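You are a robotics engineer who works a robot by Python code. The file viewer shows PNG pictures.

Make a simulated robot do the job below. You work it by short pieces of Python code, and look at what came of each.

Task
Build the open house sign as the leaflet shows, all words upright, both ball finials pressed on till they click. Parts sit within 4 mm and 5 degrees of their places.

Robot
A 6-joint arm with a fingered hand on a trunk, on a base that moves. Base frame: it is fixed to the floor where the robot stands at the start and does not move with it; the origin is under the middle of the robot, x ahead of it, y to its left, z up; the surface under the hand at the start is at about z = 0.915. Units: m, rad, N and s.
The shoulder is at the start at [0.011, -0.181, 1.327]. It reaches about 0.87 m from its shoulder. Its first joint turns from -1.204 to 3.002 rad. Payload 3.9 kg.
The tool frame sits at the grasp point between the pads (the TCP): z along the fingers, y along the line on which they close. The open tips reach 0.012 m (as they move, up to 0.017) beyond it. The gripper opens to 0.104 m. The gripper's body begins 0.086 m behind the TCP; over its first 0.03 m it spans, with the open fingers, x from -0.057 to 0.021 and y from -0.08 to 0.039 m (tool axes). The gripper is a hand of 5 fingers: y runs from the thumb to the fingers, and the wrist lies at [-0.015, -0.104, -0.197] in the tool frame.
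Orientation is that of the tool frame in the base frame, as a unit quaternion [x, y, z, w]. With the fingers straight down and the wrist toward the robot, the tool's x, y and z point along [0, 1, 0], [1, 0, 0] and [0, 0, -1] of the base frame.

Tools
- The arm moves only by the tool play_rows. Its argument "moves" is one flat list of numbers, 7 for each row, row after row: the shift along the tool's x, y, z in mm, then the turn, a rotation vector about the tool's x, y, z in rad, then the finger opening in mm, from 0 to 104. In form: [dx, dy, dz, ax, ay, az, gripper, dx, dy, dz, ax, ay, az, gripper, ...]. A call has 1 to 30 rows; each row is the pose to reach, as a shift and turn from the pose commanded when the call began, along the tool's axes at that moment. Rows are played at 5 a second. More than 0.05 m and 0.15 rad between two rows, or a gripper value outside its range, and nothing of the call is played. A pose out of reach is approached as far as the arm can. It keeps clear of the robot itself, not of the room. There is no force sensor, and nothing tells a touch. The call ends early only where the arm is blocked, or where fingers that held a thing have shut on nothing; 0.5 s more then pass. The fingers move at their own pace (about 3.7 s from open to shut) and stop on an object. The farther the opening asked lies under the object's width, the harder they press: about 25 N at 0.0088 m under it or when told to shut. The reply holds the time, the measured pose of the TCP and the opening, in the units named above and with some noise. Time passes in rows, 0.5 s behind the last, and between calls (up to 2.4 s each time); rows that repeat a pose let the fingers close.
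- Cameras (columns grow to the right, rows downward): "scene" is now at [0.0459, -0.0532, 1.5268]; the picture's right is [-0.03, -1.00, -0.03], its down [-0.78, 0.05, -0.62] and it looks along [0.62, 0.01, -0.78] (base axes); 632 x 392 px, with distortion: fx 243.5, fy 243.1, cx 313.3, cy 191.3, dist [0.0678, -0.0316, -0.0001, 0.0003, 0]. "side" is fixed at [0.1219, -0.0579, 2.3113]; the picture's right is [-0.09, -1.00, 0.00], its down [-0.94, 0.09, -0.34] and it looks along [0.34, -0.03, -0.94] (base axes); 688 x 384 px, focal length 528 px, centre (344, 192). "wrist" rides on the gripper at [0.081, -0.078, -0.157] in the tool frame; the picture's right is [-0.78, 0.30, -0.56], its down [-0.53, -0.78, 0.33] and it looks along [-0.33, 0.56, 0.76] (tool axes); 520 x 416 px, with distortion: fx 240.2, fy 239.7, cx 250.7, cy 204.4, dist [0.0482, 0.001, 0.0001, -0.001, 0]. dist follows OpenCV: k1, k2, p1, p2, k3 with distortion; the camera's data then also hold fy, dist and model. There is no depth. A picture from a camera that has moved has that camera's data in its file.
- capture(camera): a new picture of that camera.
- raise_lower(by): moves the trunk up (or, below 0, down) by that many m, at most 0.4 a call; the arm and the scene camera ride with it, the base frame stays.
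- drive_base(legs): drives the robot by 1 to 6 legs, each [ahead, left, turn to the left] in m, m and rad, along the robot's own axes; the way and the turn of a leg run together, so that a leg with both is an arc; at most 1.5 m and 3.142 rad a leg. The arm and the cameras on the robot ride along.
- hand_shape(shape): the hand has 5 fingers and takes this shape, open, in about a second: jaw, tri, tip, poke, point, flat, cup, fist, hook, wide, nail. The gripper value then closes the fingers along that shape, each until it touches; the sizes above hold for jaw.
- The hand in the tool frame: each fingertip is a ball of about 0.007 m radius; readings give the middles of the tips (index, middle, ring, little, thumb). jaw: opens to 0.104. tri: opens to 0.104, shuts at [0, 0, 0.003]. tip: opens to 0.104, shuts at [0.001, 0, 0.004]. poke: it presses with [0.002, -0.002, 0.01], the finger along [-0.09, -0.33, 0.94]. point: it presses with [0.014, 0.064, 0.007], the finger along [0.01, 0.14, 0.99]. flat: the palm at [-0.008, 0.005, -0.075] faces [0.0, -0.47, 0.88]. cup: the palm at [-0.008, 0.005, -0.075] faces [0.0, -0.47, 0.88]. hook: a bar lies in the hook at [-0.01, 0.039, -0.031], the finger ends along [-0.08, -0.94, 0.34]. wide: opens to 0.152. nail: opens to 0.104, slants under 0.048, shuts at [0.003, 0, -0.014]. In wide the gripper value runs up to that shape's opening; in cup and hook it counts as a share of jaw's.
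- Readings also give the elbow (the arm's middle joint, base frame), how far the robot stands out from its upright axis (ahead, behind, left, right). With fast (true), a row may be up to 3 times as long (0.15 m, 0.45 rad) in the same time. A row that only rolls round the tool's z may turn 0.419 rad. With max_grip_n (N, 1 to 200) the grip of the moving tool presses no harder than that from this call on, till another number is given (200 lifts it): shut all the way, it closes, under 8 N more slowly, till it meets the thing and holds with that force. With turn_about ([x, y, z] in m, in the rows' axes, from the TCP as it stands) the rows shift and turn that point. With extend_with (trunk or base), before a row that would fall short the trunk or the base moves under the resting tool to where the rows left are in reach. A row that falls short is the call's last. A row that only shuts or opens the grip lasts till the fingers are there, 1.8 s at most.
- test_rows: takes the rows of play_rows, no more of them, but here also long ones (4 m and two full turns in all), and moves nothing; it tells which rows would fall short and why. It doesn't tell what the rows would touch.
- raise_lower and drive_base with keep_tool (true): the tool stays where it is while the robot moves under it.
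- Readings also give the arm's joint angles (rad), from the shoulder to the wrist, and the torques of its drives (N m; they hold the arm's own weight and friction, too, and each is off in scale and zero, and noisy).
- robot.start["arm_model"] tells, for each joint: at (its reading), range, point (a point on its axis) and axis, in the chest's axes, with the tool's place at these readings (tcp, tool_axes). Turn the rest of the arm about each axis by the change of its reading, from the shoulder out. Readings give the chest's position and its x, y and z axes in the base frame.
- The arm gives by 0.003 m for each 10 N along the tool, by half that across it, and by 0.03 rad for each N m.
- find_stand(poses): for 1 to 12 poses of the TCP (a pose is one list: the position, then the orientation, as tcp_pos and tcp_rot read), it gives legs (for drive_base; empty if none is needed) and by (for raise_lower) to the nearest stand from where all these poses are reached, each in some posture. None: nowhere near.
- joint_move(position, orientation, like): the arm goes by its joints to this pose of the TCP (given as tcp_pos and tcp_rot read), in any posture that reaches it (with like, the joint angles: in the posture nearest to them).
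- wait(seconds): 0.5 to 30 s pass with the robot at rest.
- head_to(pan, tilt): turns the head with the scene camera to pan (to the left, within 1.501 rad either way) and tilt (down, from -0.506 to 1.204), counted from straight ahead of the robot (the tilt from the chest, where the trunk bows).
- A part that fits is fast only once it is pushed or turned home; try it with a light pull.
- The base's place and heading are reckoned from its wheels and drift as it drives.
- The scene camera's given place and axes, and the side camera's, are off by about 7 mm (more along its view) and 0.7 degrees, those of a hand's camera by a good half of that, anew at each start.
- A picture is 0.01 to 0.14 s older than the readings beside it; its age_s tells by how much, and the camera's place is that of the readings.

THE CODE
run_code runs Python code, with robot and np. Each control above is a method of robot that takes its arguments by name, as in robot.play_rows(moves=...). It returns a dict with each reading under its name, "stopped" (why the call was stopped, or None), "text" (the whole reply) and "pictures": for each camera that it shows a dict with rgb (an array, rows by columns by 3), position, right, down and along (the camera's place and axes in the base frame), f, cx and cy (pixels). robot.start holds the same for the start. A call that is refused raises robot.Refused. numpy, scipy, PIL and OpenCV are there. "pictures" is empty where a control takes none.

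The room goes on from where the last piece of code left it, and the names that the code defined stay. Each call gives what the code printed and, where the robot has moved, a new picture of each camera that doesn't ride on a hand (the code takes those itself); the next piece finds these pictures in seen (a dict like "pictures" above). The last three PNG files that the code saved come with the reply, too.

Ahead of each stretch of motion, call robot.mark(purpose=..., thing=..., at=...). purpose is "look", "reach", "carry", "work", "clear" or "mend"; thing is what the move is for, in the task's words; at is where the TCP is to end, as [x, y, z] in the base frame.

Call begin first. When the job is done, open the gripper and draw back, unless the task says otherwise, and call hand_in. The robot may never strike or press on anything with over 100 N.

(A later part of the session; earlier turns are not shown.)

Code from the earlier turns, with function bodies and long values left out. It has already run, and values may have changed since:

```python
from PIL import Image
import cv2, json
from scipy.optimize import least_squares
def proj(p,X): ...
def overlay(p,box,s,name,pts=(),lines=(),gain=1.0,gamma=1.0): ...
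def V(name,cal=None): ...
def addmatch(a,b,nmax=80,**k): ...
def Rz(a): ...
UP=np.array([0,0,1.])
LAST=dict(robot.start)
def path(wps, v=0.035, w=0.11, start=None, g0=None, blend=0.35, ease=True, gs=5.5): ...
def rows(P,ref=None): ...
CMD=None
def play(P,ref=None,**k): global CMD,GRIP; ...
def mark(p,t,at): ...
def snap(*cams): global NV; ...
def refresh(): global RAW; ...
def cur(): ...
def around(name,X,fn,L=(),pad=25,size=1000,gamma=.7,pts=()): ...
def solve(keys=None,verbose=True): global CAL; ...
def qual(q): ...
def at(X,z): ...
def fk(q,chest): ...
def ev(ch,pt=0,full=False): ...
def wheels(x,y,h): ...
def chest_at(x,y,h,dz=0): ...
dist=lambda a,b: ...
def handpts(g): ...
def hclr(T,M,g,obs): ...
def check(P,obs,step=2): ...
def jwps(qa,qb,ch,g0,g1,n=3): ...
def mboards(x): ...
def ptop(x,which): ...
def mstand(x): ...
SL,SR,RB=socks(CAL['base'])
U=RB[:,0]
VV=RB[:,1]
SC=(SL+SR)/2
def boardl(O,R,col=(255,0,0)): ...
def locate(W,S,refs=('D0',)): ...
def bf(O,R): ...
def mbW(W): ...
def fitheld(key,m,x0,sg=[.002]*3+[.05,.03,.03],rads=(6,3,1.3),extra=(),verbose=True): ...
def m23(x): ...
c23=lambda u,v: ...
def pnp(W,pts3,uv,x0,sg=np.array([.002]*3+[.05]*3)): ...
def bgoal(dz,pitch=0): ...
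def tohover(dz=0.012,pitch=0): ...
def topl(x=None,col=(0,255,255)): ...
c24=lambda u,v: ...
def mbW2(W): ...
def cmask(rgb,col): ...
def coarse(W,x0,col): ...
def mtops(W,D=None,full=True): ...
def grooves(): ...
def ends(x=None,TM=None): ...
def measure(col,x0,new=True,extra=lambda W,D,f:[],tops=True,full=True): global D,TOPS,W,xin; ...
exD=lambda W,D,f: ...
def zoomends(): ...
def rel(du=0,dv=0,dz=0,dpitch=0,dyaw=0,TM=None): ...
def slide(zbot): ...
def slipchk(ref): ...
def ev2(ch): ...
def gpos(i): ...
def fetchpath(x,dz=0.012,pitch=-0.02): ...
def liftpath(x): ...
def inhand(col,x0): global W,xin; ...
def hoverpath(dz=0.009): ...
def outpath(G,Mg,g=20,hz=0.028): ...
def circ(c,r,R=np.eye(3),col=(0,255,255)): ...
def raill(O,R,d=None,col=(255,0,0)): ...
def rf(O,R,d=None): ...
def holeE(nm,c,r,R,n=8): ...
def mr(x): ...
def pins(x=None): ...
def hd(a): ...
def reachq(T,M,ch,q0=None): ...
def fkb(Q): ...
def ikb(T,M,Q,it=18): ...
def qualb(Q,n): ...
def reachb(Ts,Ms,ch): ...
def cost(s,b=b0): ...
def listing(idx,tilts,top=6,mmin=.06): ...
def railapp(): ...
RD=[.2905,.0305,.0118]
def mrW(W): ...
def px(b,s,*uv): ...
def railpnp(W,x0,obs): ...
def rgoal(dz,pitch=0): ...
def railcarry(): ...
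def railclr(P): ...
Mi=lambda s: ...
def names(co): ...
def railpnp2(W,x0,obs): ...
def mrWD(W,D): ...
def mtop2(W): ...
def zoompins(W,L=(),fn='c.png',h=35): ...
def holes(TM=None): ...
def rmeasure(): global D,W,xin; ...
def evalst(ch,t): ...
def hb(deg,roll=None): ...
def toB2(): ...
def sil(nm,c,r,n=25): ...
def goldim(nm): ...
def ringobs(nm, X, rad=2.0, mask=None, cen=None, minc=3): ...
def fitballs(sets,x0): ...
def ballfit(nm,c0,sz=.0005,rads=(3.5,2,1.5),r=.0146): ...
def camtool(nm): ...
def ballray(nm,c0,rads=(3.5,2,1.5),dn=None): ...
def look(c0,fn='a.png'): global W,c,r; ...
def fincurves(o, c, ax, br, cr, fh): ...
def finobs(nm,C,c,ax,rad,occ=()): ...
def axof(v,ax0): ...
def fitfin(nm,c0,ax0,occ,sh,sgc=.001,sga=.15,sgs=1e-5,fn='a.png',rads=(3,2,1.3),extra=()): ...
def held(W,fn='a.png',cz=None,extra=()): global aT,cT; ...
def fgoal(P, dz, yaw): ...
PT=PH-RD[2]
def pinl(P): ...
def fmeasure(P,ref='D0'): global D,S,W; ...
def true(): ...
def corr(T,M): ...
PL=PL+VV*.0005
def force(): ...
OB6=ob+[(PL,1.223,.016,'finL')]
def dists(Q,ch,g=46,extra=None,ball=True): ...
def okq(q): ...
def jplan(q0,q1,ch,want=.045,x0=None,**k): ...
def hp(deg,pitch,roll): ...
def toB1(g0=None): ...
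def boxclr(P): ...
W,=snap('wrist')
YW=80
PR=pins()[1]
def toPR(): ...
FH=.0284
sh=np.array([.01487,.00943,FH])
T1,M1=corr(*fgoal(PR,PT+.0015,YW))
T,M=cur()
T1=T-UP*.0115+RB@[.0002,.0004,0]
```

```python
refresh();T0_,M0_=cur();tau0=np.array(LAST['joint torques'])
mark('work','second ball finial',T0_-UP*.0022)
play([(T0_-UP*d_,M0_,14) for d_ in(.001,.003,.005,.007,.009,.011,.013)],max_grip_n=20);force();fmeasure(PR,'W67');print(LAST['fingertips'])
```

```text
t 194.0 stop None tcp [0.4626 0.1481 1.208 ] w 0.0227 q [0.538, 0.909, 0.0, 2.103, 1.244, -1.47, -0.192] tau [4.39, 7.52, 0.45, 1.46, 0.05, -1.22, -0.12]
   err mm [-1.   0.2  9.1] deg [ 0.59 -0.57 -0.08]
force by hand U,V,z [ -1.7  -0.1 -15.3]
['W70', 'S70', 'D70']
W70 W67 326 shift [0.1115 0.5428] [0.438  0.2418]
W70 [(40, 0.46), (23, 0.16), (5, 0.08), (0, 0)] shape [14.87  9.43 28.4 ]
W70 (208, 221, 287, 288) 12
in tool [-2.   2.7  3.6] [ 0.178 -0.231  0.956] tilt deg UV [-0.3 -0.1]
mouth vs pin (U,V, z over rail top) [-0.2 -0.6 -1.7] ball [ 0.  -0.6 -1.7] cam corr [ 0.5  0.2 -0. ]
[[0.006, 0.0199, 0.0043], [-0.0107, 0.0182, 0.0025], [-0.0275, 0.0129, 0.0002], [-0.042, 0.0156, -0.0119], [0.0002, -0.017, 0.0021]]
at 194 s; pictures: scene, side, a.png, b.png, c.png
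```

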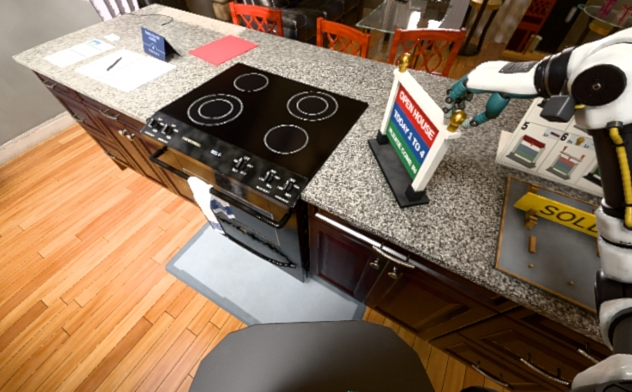

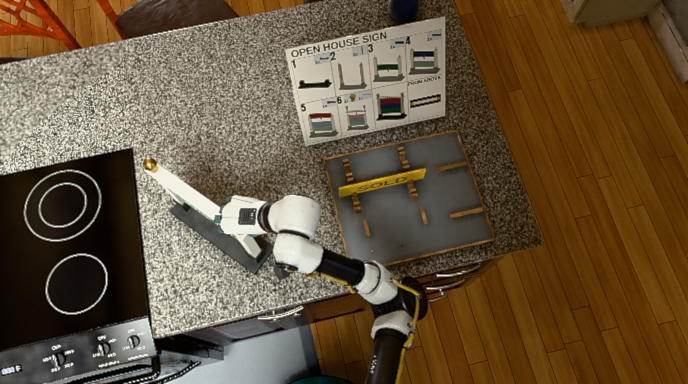

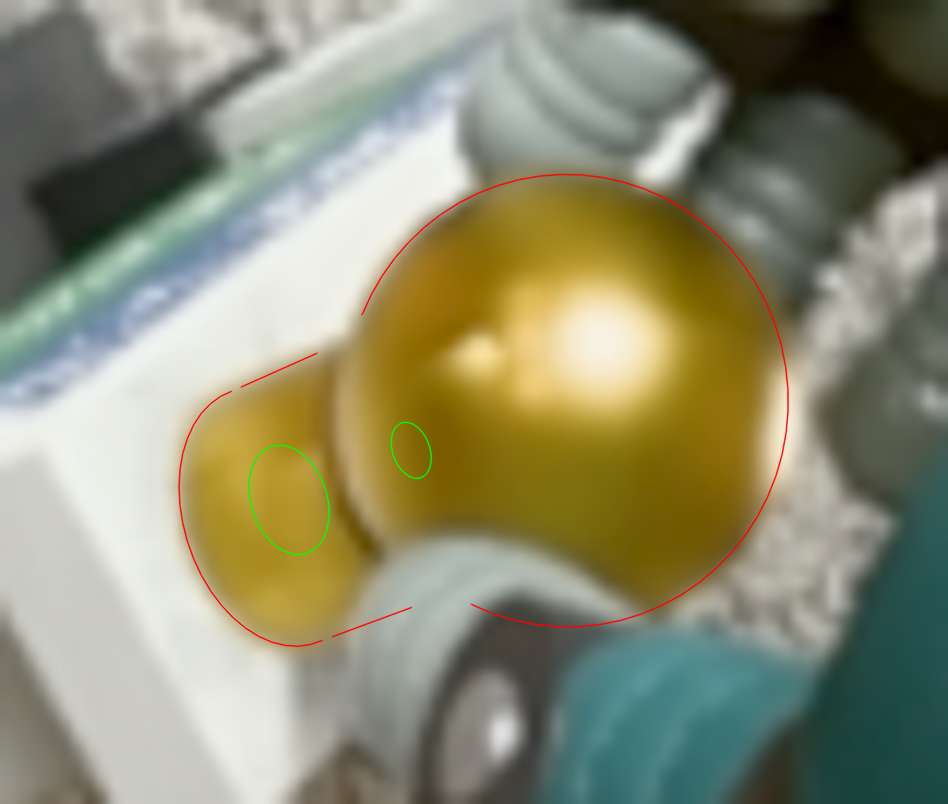

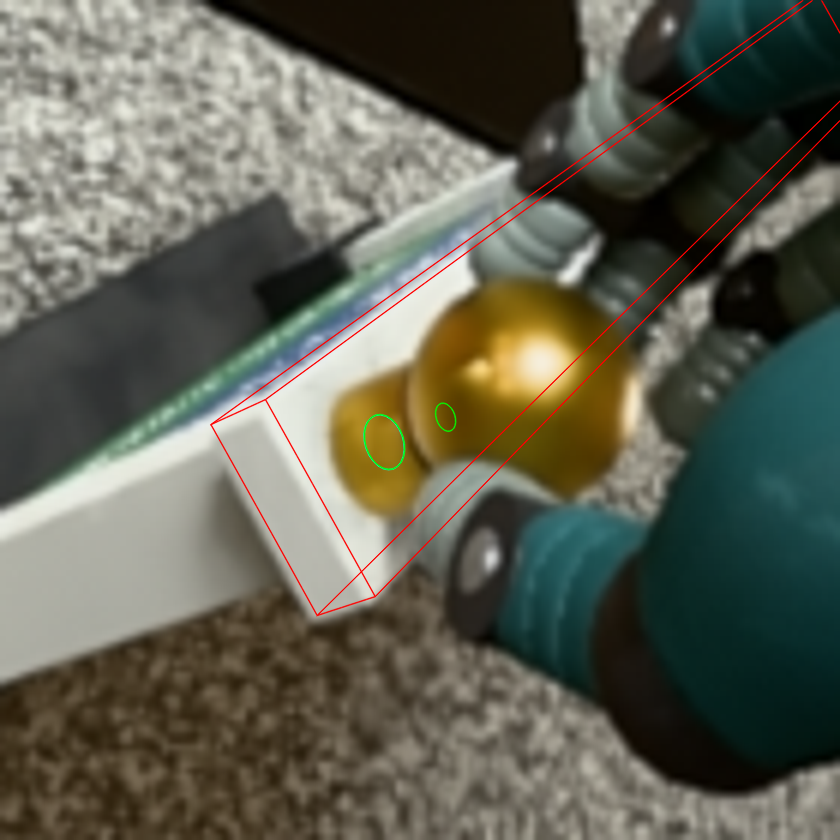

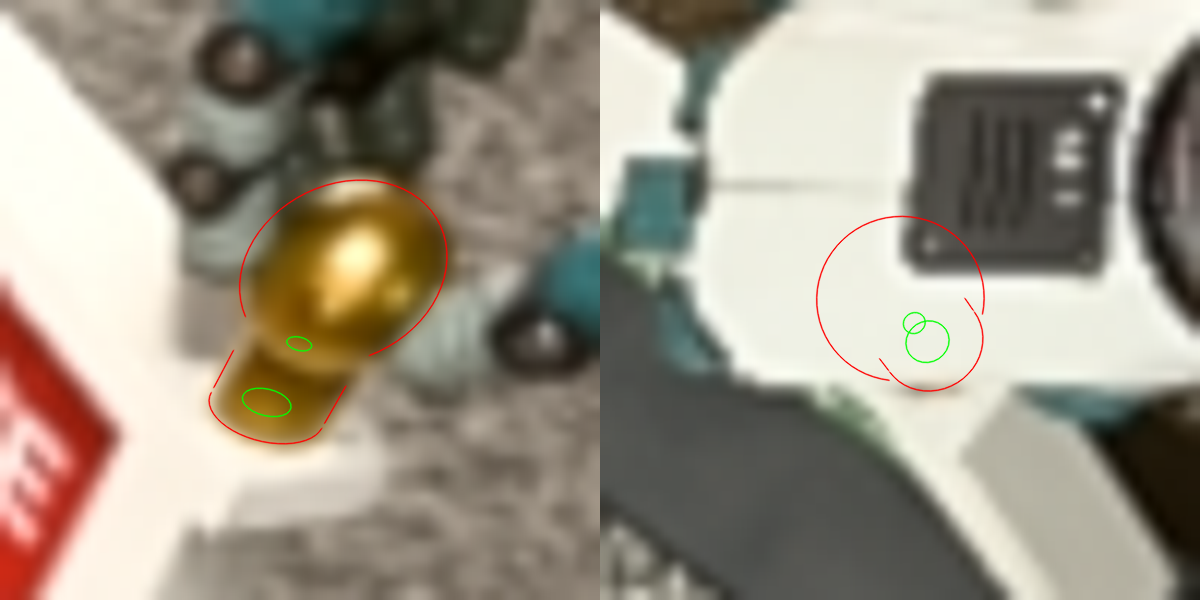

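```python
refresh();mark('work','second ball finial',T0_+UP*.0005)
play([(T0_-UP*d_,M0_,14) for d_ in(.008,.004,.002,0,-.0015)],ref=CMD);force();fmeasure(PR,'W67');print(LAST['fingertips'])
Image.fromarray(np.hstack([overlay(V(n),(190,225,285,320),6,None) for n in('W69','W70',W)])).save('a.png')
```

```text
t 195.4 stop None tcp [0.4657 0.1489 1.2139] w 0.0219 q [0.576, 0.888, 0.0, 2.093, 1.244, -1.518, -0.187] tau [13.18, 8.43, 0.25, 4.04, -0.7, 1.38, -0.11]
   err mm [2.1 1.1 0.5] deg [ 0.19  0.1  -0.13]
force by hand U,V,z [-0.3  0.   1.1]
['W71', 'S71', 'D71']
W71 W67 336 shift [0.2478 0.571 ] [0.5381 0.3925]
W71 [(37, 0.4), (24, 0.21), (5, 0.05), (1, 0.0)] shape [14.87  9.43 28.4 ]
W71 (207, 221, 285, 288) 12
in tool [-0.7  1.1  3.1] [ 0.169 -0.202  0.965] tilt deg UV [0.7 0.5]
mouth vs pin (U,V, z over rail top) [ 0.2 -1.3  4.4] ball [-0.1 -1.6  4.4] cam corr [-0.3  0.1  0.3]
[[0.006, 0.0199, 0.0043], [-0.0101, 0.018, 0.0041], [-0.0275, 0.0129, 0.0002], [-0.042, 0.0156, -0.0119], [-0.0002, -0.0179, 0.0023]]
at 195 s; pictures: scene, side, b.png, c.png, a.png
```

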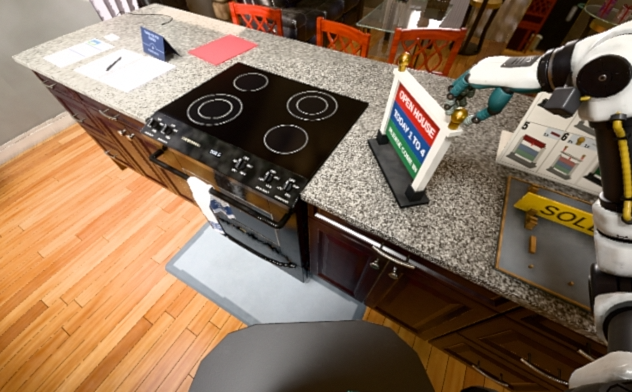

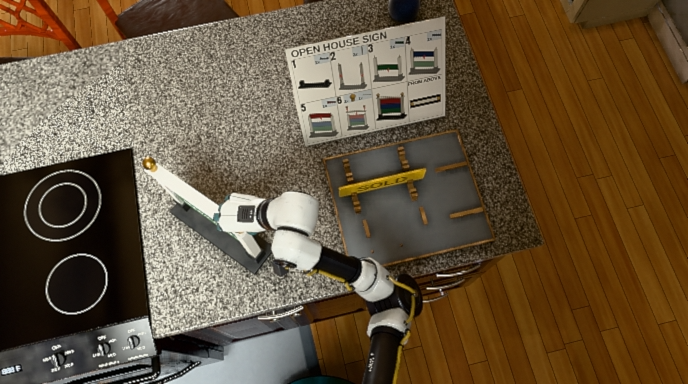

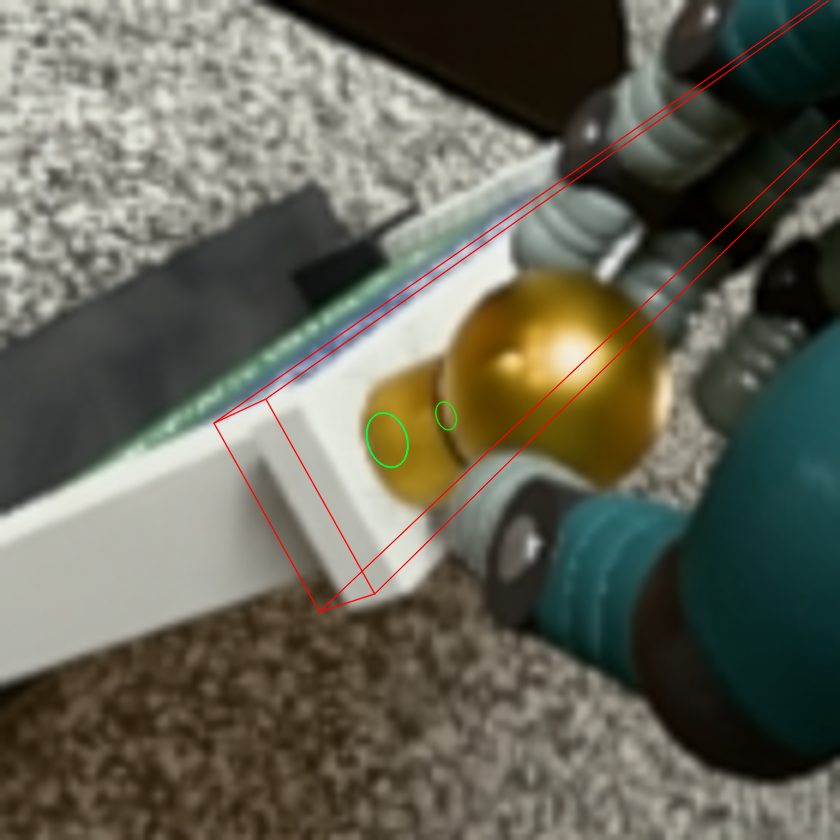

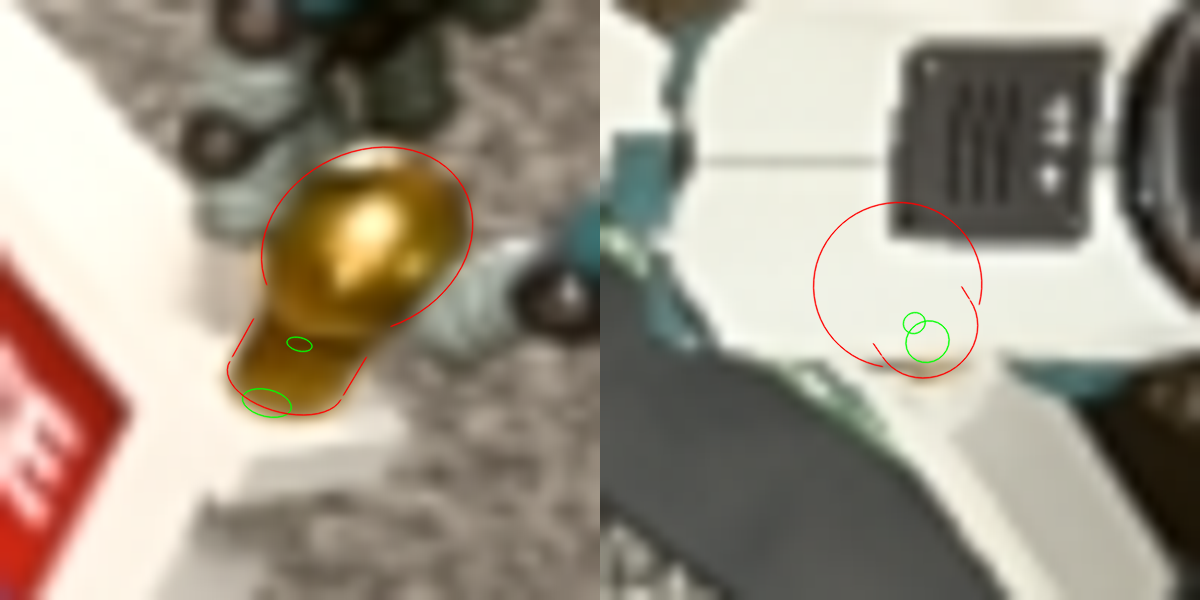

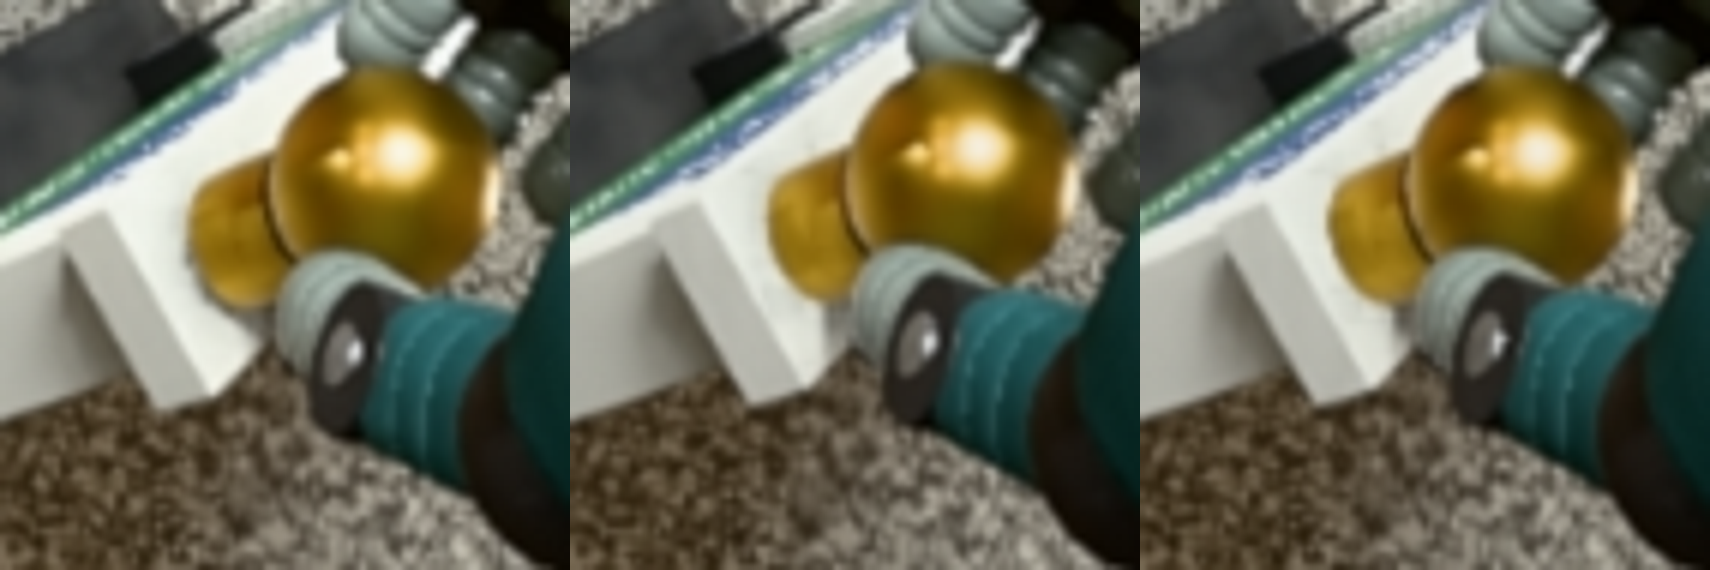

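```python
refresh();mark('work','second ball finial',T0_-UP*.004)
play([(T0_-UP*d_,M0_,14) for d_ in(.001,.003,.0055,.008)],ref=CMD);force();fmeasure(PR,'W67')
def away(g0=None):
    T,M=cur();return path([(T+UP*.034,M,50,.015),(T+np.array([.035,-.05,.04]),Rz(-.3)@M,56),(T+np.array([.06,-.12,.02]),Rz(-.6)@M,60)],v=.03,w=.085,g0=g0)
OB7=OB6+[(PR,1.223,.016,'finR')];P=away(44);check(P,OB7,1)
```

```text
t 196.5 stop None tcp [0.4638 0.1494 1.2098] w 0.0223 q [0.553, 0.89, 0.0, 2.1, 1.237, -1.496, -0.192] tau [8.34, 8.01, 0.15, 2.94, -0.36, 0.13, -0.1]
   err mm [0.2 1.5 5.9] deg [ 0.42 -0.22 -0.07]
force by hand U,V,z [-0.7  0.  -7.1]
['W72', 'S72', 'D72']
W72 W67 323 shift [-0.6724  0.2269] [0.4532 0.4674]
W72 [(37, 0.3), (24, 0.17), (5, 0.14), (0, 0)] shape [14.87  9.43 28.4 ]
W72 (207, 221, 286, 288) 12
in tool [-1.4  1.8  3.2] [ 0.179 -0.225  0.958] tilt deg UV [-0.4  0.2]
mouth vs pin (U,V, z over rail top) [ 0.1 -0.  -0.5] ball [ 0.3 -0.1 -0.5] cam corr [ 0.   0.3 -0.7]
0 [0.464 0.149 1.213] [ 0.56  0.9   0.    2.1   1.24 -1.5  -0.19]  (0.04, 'palm-finR') (0.004, 'finR', 0)
1 [0.464 0.149 1.224] [ 0.59  0.89  0.    2.1   1.25 -1.53 -0.18]  (0.05, 'palm-finR') (0.006, 'finR', 0)
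2 [0.465 0.148 1.236] [ 0.64  0.88  0.    2.09  1.25 -1.56 -0.17]  (0.062, 'palm-finR') (0.01, 'finR', 16)
3 [0.47  0.141 1.244] [ 0.64  0.9   0.    2.09  1.24 -1.56 -0.13]  (0.071, 'palm-finR') (0.017, 'finR', 0)
4 [0.478 0.129 1.246] [ 0.62  0.96  0.    2.1   1.22 -1.53 -0.07]  (0.077, 'palm-finR') (0.019, 'finR', 0)
5 [0.488 0.115 1.248] [ 0.59  1.01  0.    2.1   1.19 -1.49 -0.01]  (0.084, 'palm-finR') (0.023, 'finR', 0)
6 [0.497 0.101 1.248] [ 0.55  1.08  0.    2.11  1.17 -1.44  0.06]  (0.091, 'palm-finR') (0.032, 'finR', 0)
7 [0.504 0.084 1.245] [ 0.46  1.21  0.    2.12  1.17 -1.32  0.15]  (0.098, 'palm-finR') (0.044, 'finR', 0)
8 [0.511 0.065 1.24 ] [ 0.18  1.6   0.    2.14  1.24 -0.93  0.36] FAIL (0.102, 'palm-finR') (0.06, 'finR', 0)
9 [0.517 0.048 1.235] [ 0.42  1.21  0.    2.14  1.1  -1.35  0.26] FAIL (0.093, 'palm-finR') (0.078, 'finR', 0)
10 [0.522 0.034 1.231] [ 0.34  1.33  0.    2.11  1.08 -1.28  0.35] FAIL (0.11, 'palm-finR') (0.092, 'finR', 0)
11 [0.524 0.029 1.23 ] [ 0.36  1.25  0.    2.15  1.07 -1.33  0.34] FAIL (0.089, 'palm-finR') (0.097, 'finR', 0)
12 rows: would fall short: row 9, 10, 11, 12 (row 9: the arm can't take that pose from this posture; short by 0.005 m and 0.017 rad; the last pose is in reach with the trunk moved by -0.1 m; with extend_with the robot looks for a place from which the rows are in reach)
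at 196 s; pictures: scene, side, a.png, b.png, c.png
```

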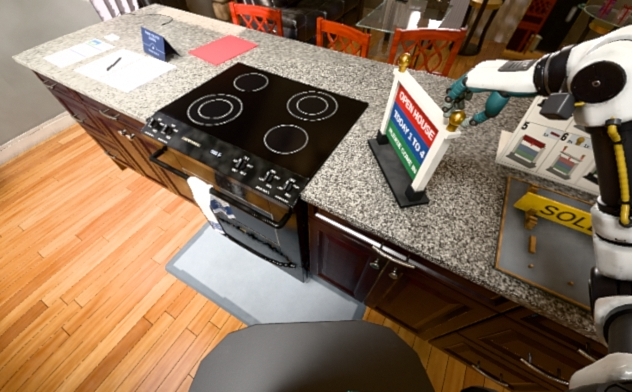

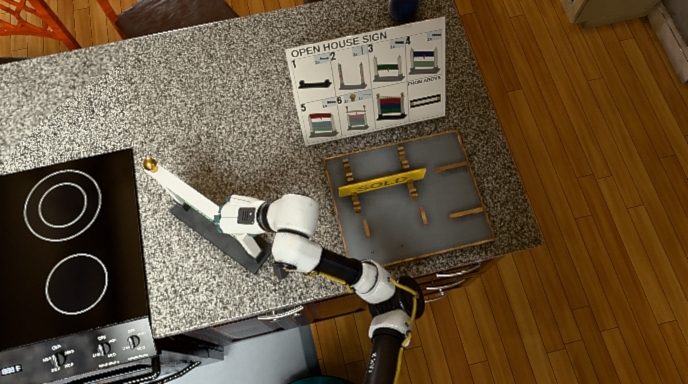

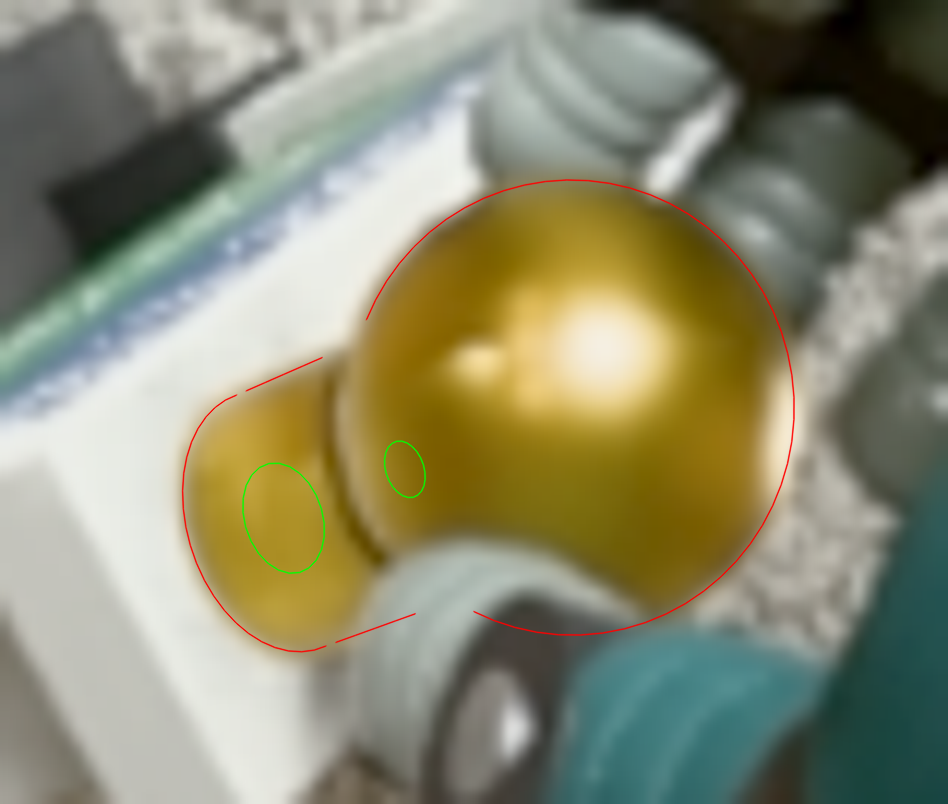

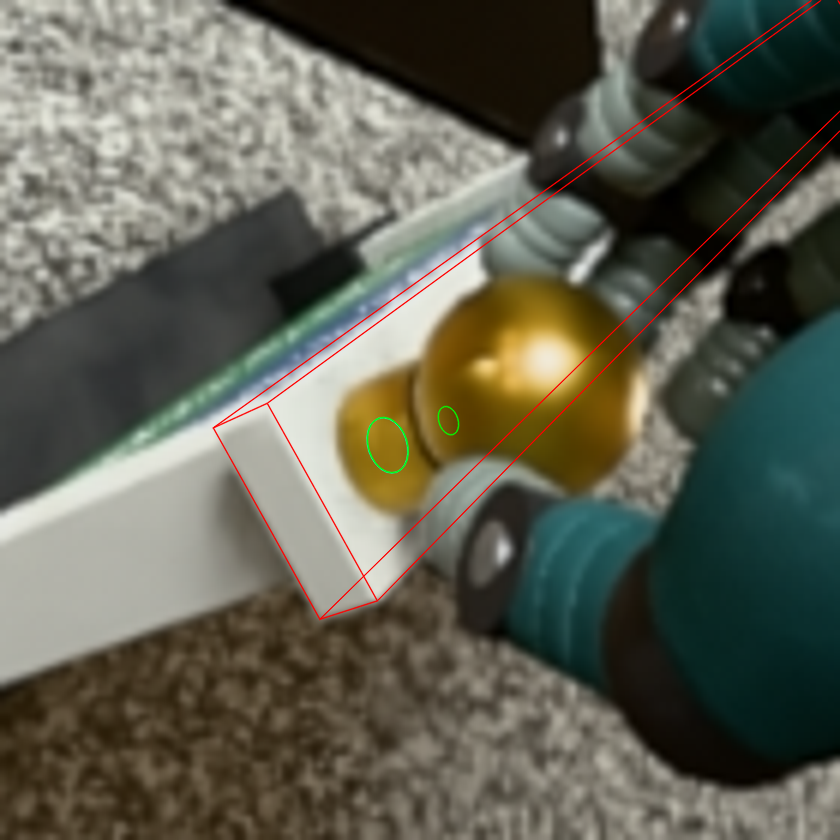

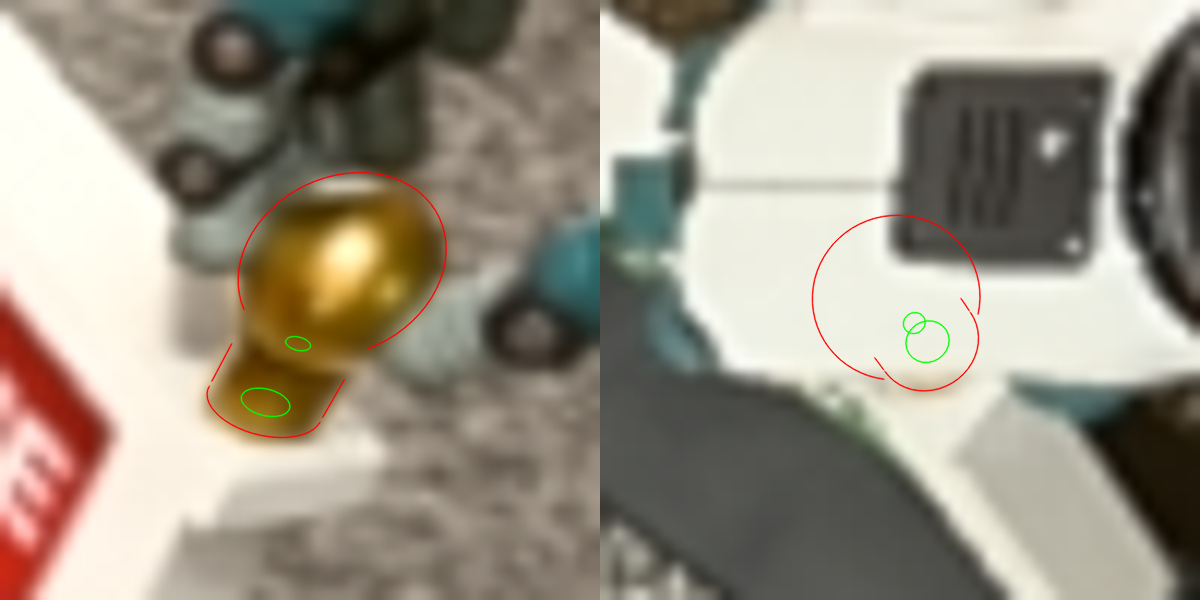

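```python
def away(g0=None):
    T,M=cur();return path([(T+UP*.038,M,50,.015),(T+np.array([.04,-.04,.055]),Rz(-.4)@M,56),(T+np.array([.085,-.11,.055]),Rz(-.95)@M,60)],v=.03,w=.1,g0=g0)
refresh();P=away(44);check(P,OB7,2)
assert 'every row' in robot.test_rows(moves=rows(P))['text']
mark('clear','second ball finial',P[-1][0]);play([(T0_-UP*.003,M0_,22),(T0_-UP*.003,M0_,44)],ref=CMD);play(away())
W,S,D=snap('wrist','scene','side');addmatch(W,'D44',80,h=20,step=22,srch=8);addmatch(S,'D44',80);solve(['v_'+W,'v_'+S],False)
def signl(nm):
    L=raill(*rgoal(0))[:12]
    for p_ in pins(): L+=[(X,(0,255,0)) for X in fincurves(V(nm)['position'],p_+UP*(RD[2]+FH),-UP,*sh)]
    return L+[(np.array([at(SC+VV*.003+U*s,z) for s in np.linspace(-.113,.113,6)]),(0,255,255)) for z in(.981,1.041,1.101)]
for nm,fn in((W,'a.png'),(S,'b.png'),(D,'c.png')):around(nm,[PL+UP*.06,PR+UP*.06,SL-UP*.06,SR-UP*.06],fn,signl(nm),pad=28,size=1200,gamma=1)
```

```text
0 [0.464 0.149 1.214] [ 0.56  0.9   0.    2.1   1.24 -1.5  -0.19]  (0.04, 'palm-finR') (0.004, 'finR', 0)
2 [0.464 0.149 1.239] [ 0.65  0.88  0.    2.09  1.25 -1.58 -0.17]  (0.065, 'palm-finR') (0.011, 'finR', 16)
4 [0.479 0.135 1.254] [ 0.67  0.89  0.    2.09  1.16 -1.61 -0.06]  (0.082, 'palm-finR') (0.027, 'finR', 0)
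6 [0.498 0.114 1.262] [ 0.68  0.88  0.    2.1   1.01 -1.66  0.06]  (0.097, 'palm-finR') (0.044, 'finR', 0)
8 [0.516 0.091 1.265] [ 0.68  0.87  0.    2.1   0.86 -1.7   0.17]  (0.108, 'palm-finR') (0.067, 'finR', 0)
10 [0.532 0.065 1.265] [ 0.68  0.85  0.    2.08  0.69 -1.77  0.25]  (0.121, 'palm-finR') (0.096, 'finR', 0)
12 [0.547 0.043 1.265] [ 0.7   0.8   0.    2.04  0.52 -1.83  0.29]  (0.132, 'palm-finR') (0.116, 'finR', 16)
13 [0.549 0.039 1.265] [ 0.7   0.79  0.    2.03  0.5  -1.84  0.29]  (0.134, 'palm-finR') (0.119, 'finR', 16)
14 rows: every row is in reach

t 197.6 stop None tcp [0.4641 0.1484 1.2096] w 0.0439 q [0.562, 0.888, 0.0, 2.096, 1.239, -1.511, -0.188] tau [11.86, 7.47, 0.01, 4.14, -0.53, 1.18, -0.01]
   err mm [0.5 0.6 0.7] deg [ 0.03  0.06 -0.19]
t 200.9 stop None tcp [0.5489 0.0392 1.2655] w 0.0602 q [0.719, 0.789, 0.0, 2.023, 0.499, -1.85, 0.286] tau [12.0, 7.47, 0.67, 3.63, -0.74, 1.03, -0.08]
   err mm [-0.2  0.8  0.9] deg [ 0.05 -0.12  0.15]
['W73', 'S73', 'D73']
W73 D44 587 shift [1.7379 0.3663] [0.5306 0.3938]
S73 D44 176 shift [0.8248 0.2501] [0.4991 0.3294]
W73 (0, 0, 128, 326) 3
S73 (352, 22, 489, 227) 5
D73 (117, 131, 285, 284) 7
at 201 s; pictures: scene, side, a.png, b.png, c.png
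```

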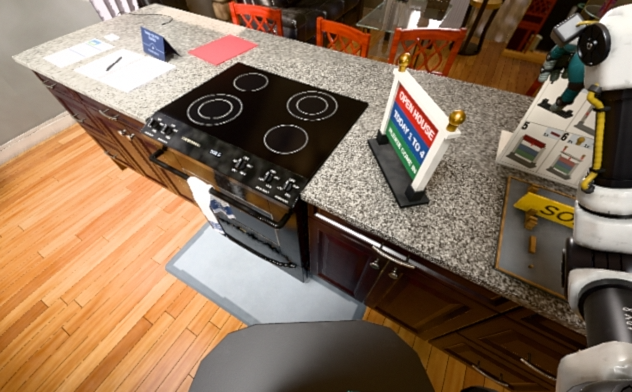

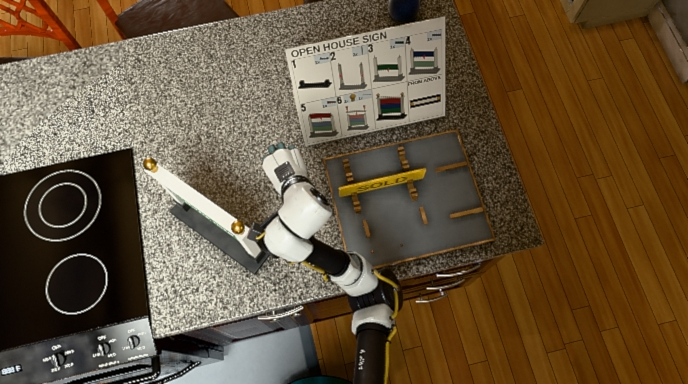

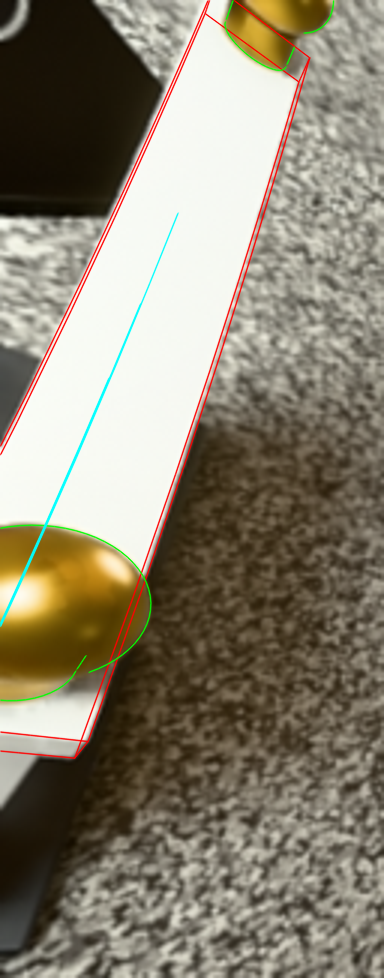

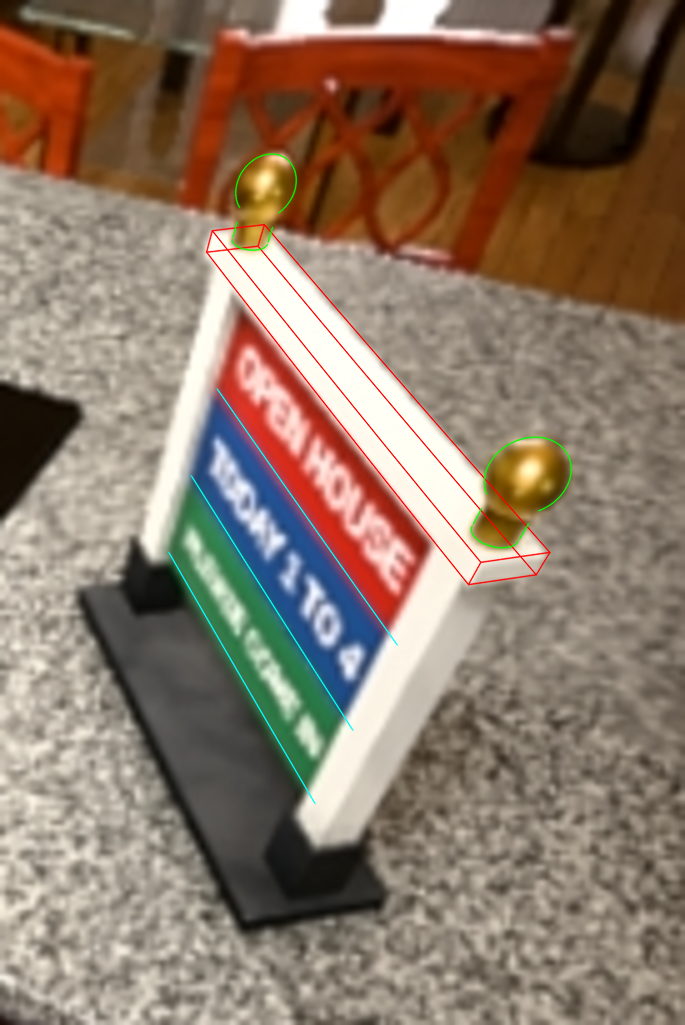

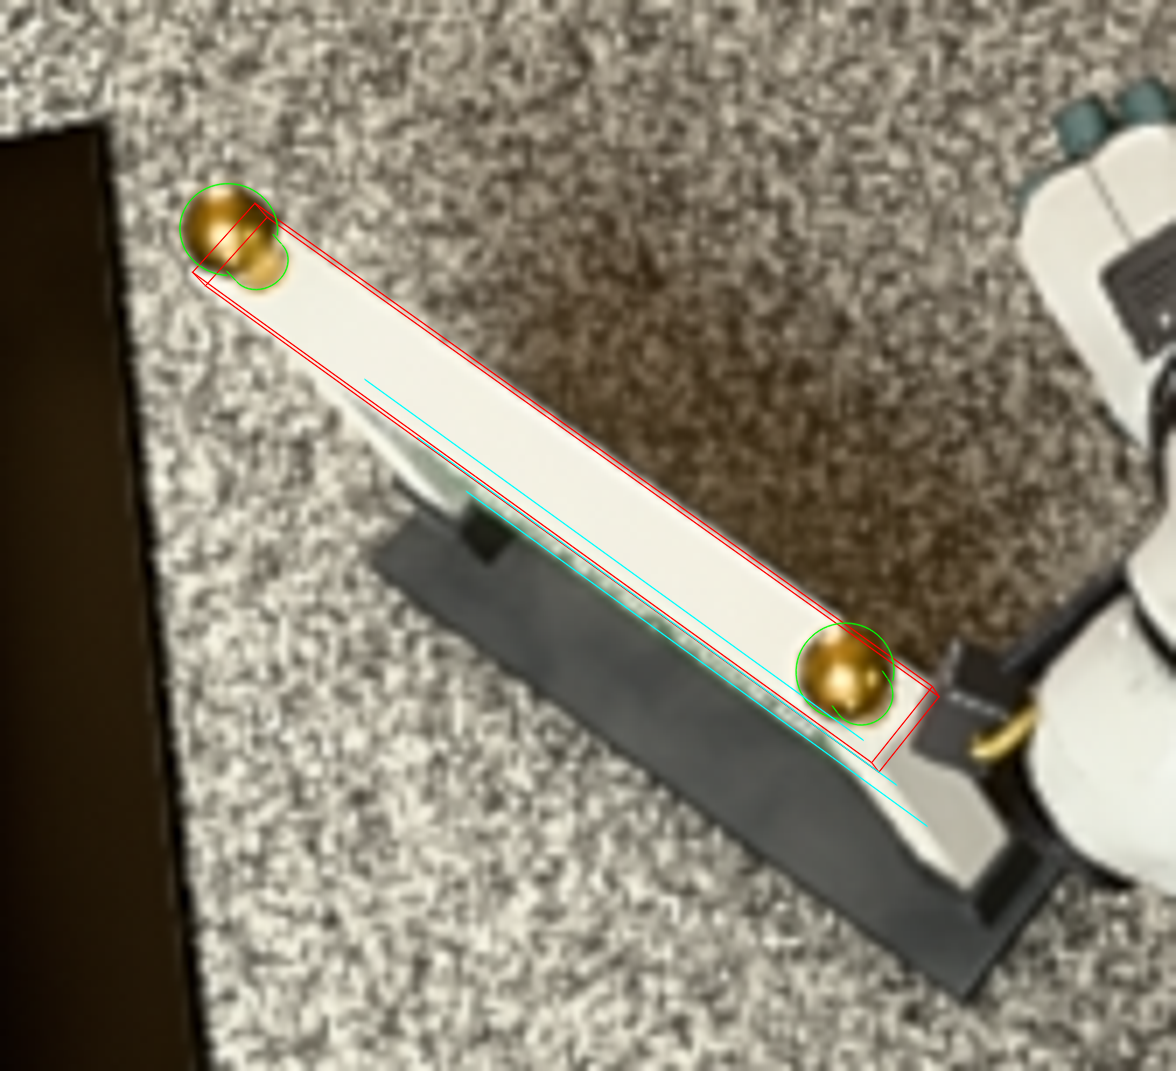

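```python
a=V('D0')['rgb'];b=V(D)['rgb'];d=np.clip(np.abs(cv2.GaussianBlur(a,(0,0),.8).astype(int)-cv2.GaussianBlur(b,(0,0),.8))*3,0,255).astype(np.uint8)
Image.fromarray(np.vstack([a,b,d])).resize((1032,1728)).save('a.png')
for nm,p_ in zip('LR',pins()):
    c0=p_+UP*(RD[2]+FH);c=c0.copy()
    for rad in(1.5,1):
        O=[(n,ringobs(n,sil(n,c,.0147,41)[:-1],rad)) for n in(W,S,D)];vs={n:V(n) for n,_ in O}
        c=least_squares(lambda c:np.concatenate([((proj(vs[n],sil(n,c,.0147,41)[:-1])-u)*nn).sum(1)*ok/.4 for n,(u,nn,ok) in O]),c,loss='soft_l1',x_scale=.001).x
    print(nm,'finial off its place, mm',np.round((c-c0)@RB*1000,1))
```

```text
L finial off its place, mm [ 1.3  0.1 -0.6]
R finial off its place, mm [ 0.1  0.4 -0.5]
at 201 s; pictures: a.png
```

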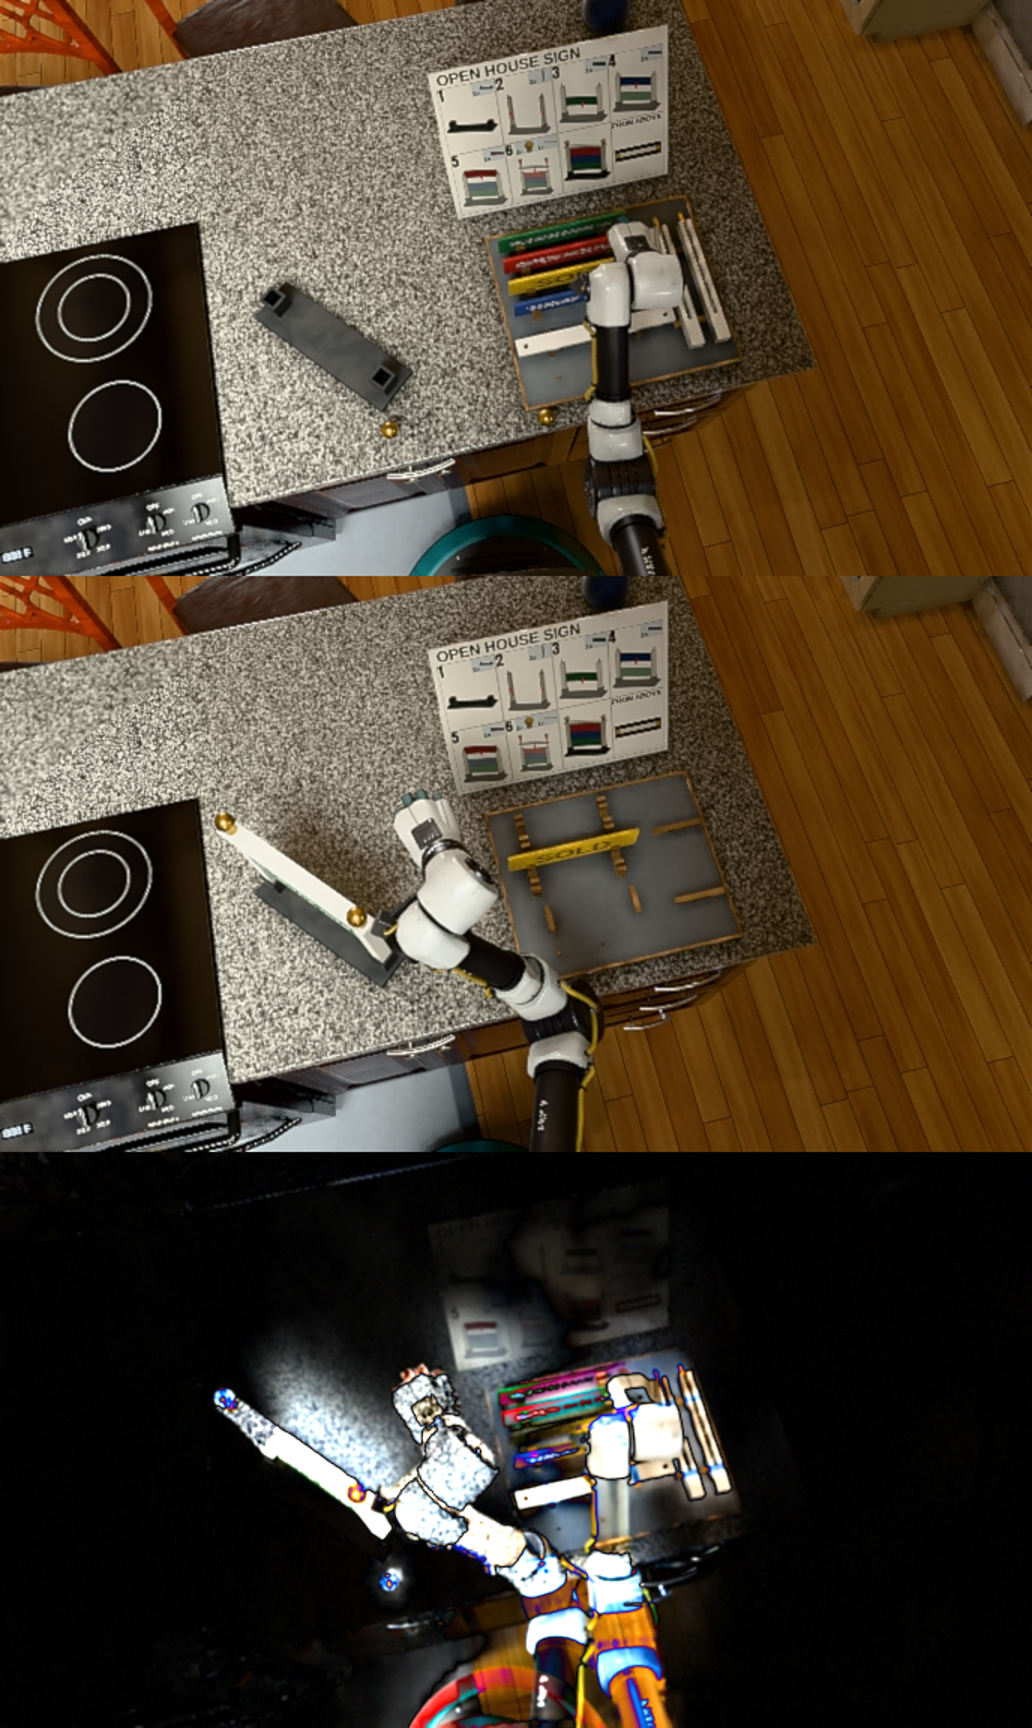

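Request:
hand_in()

```text
Handed in.
```

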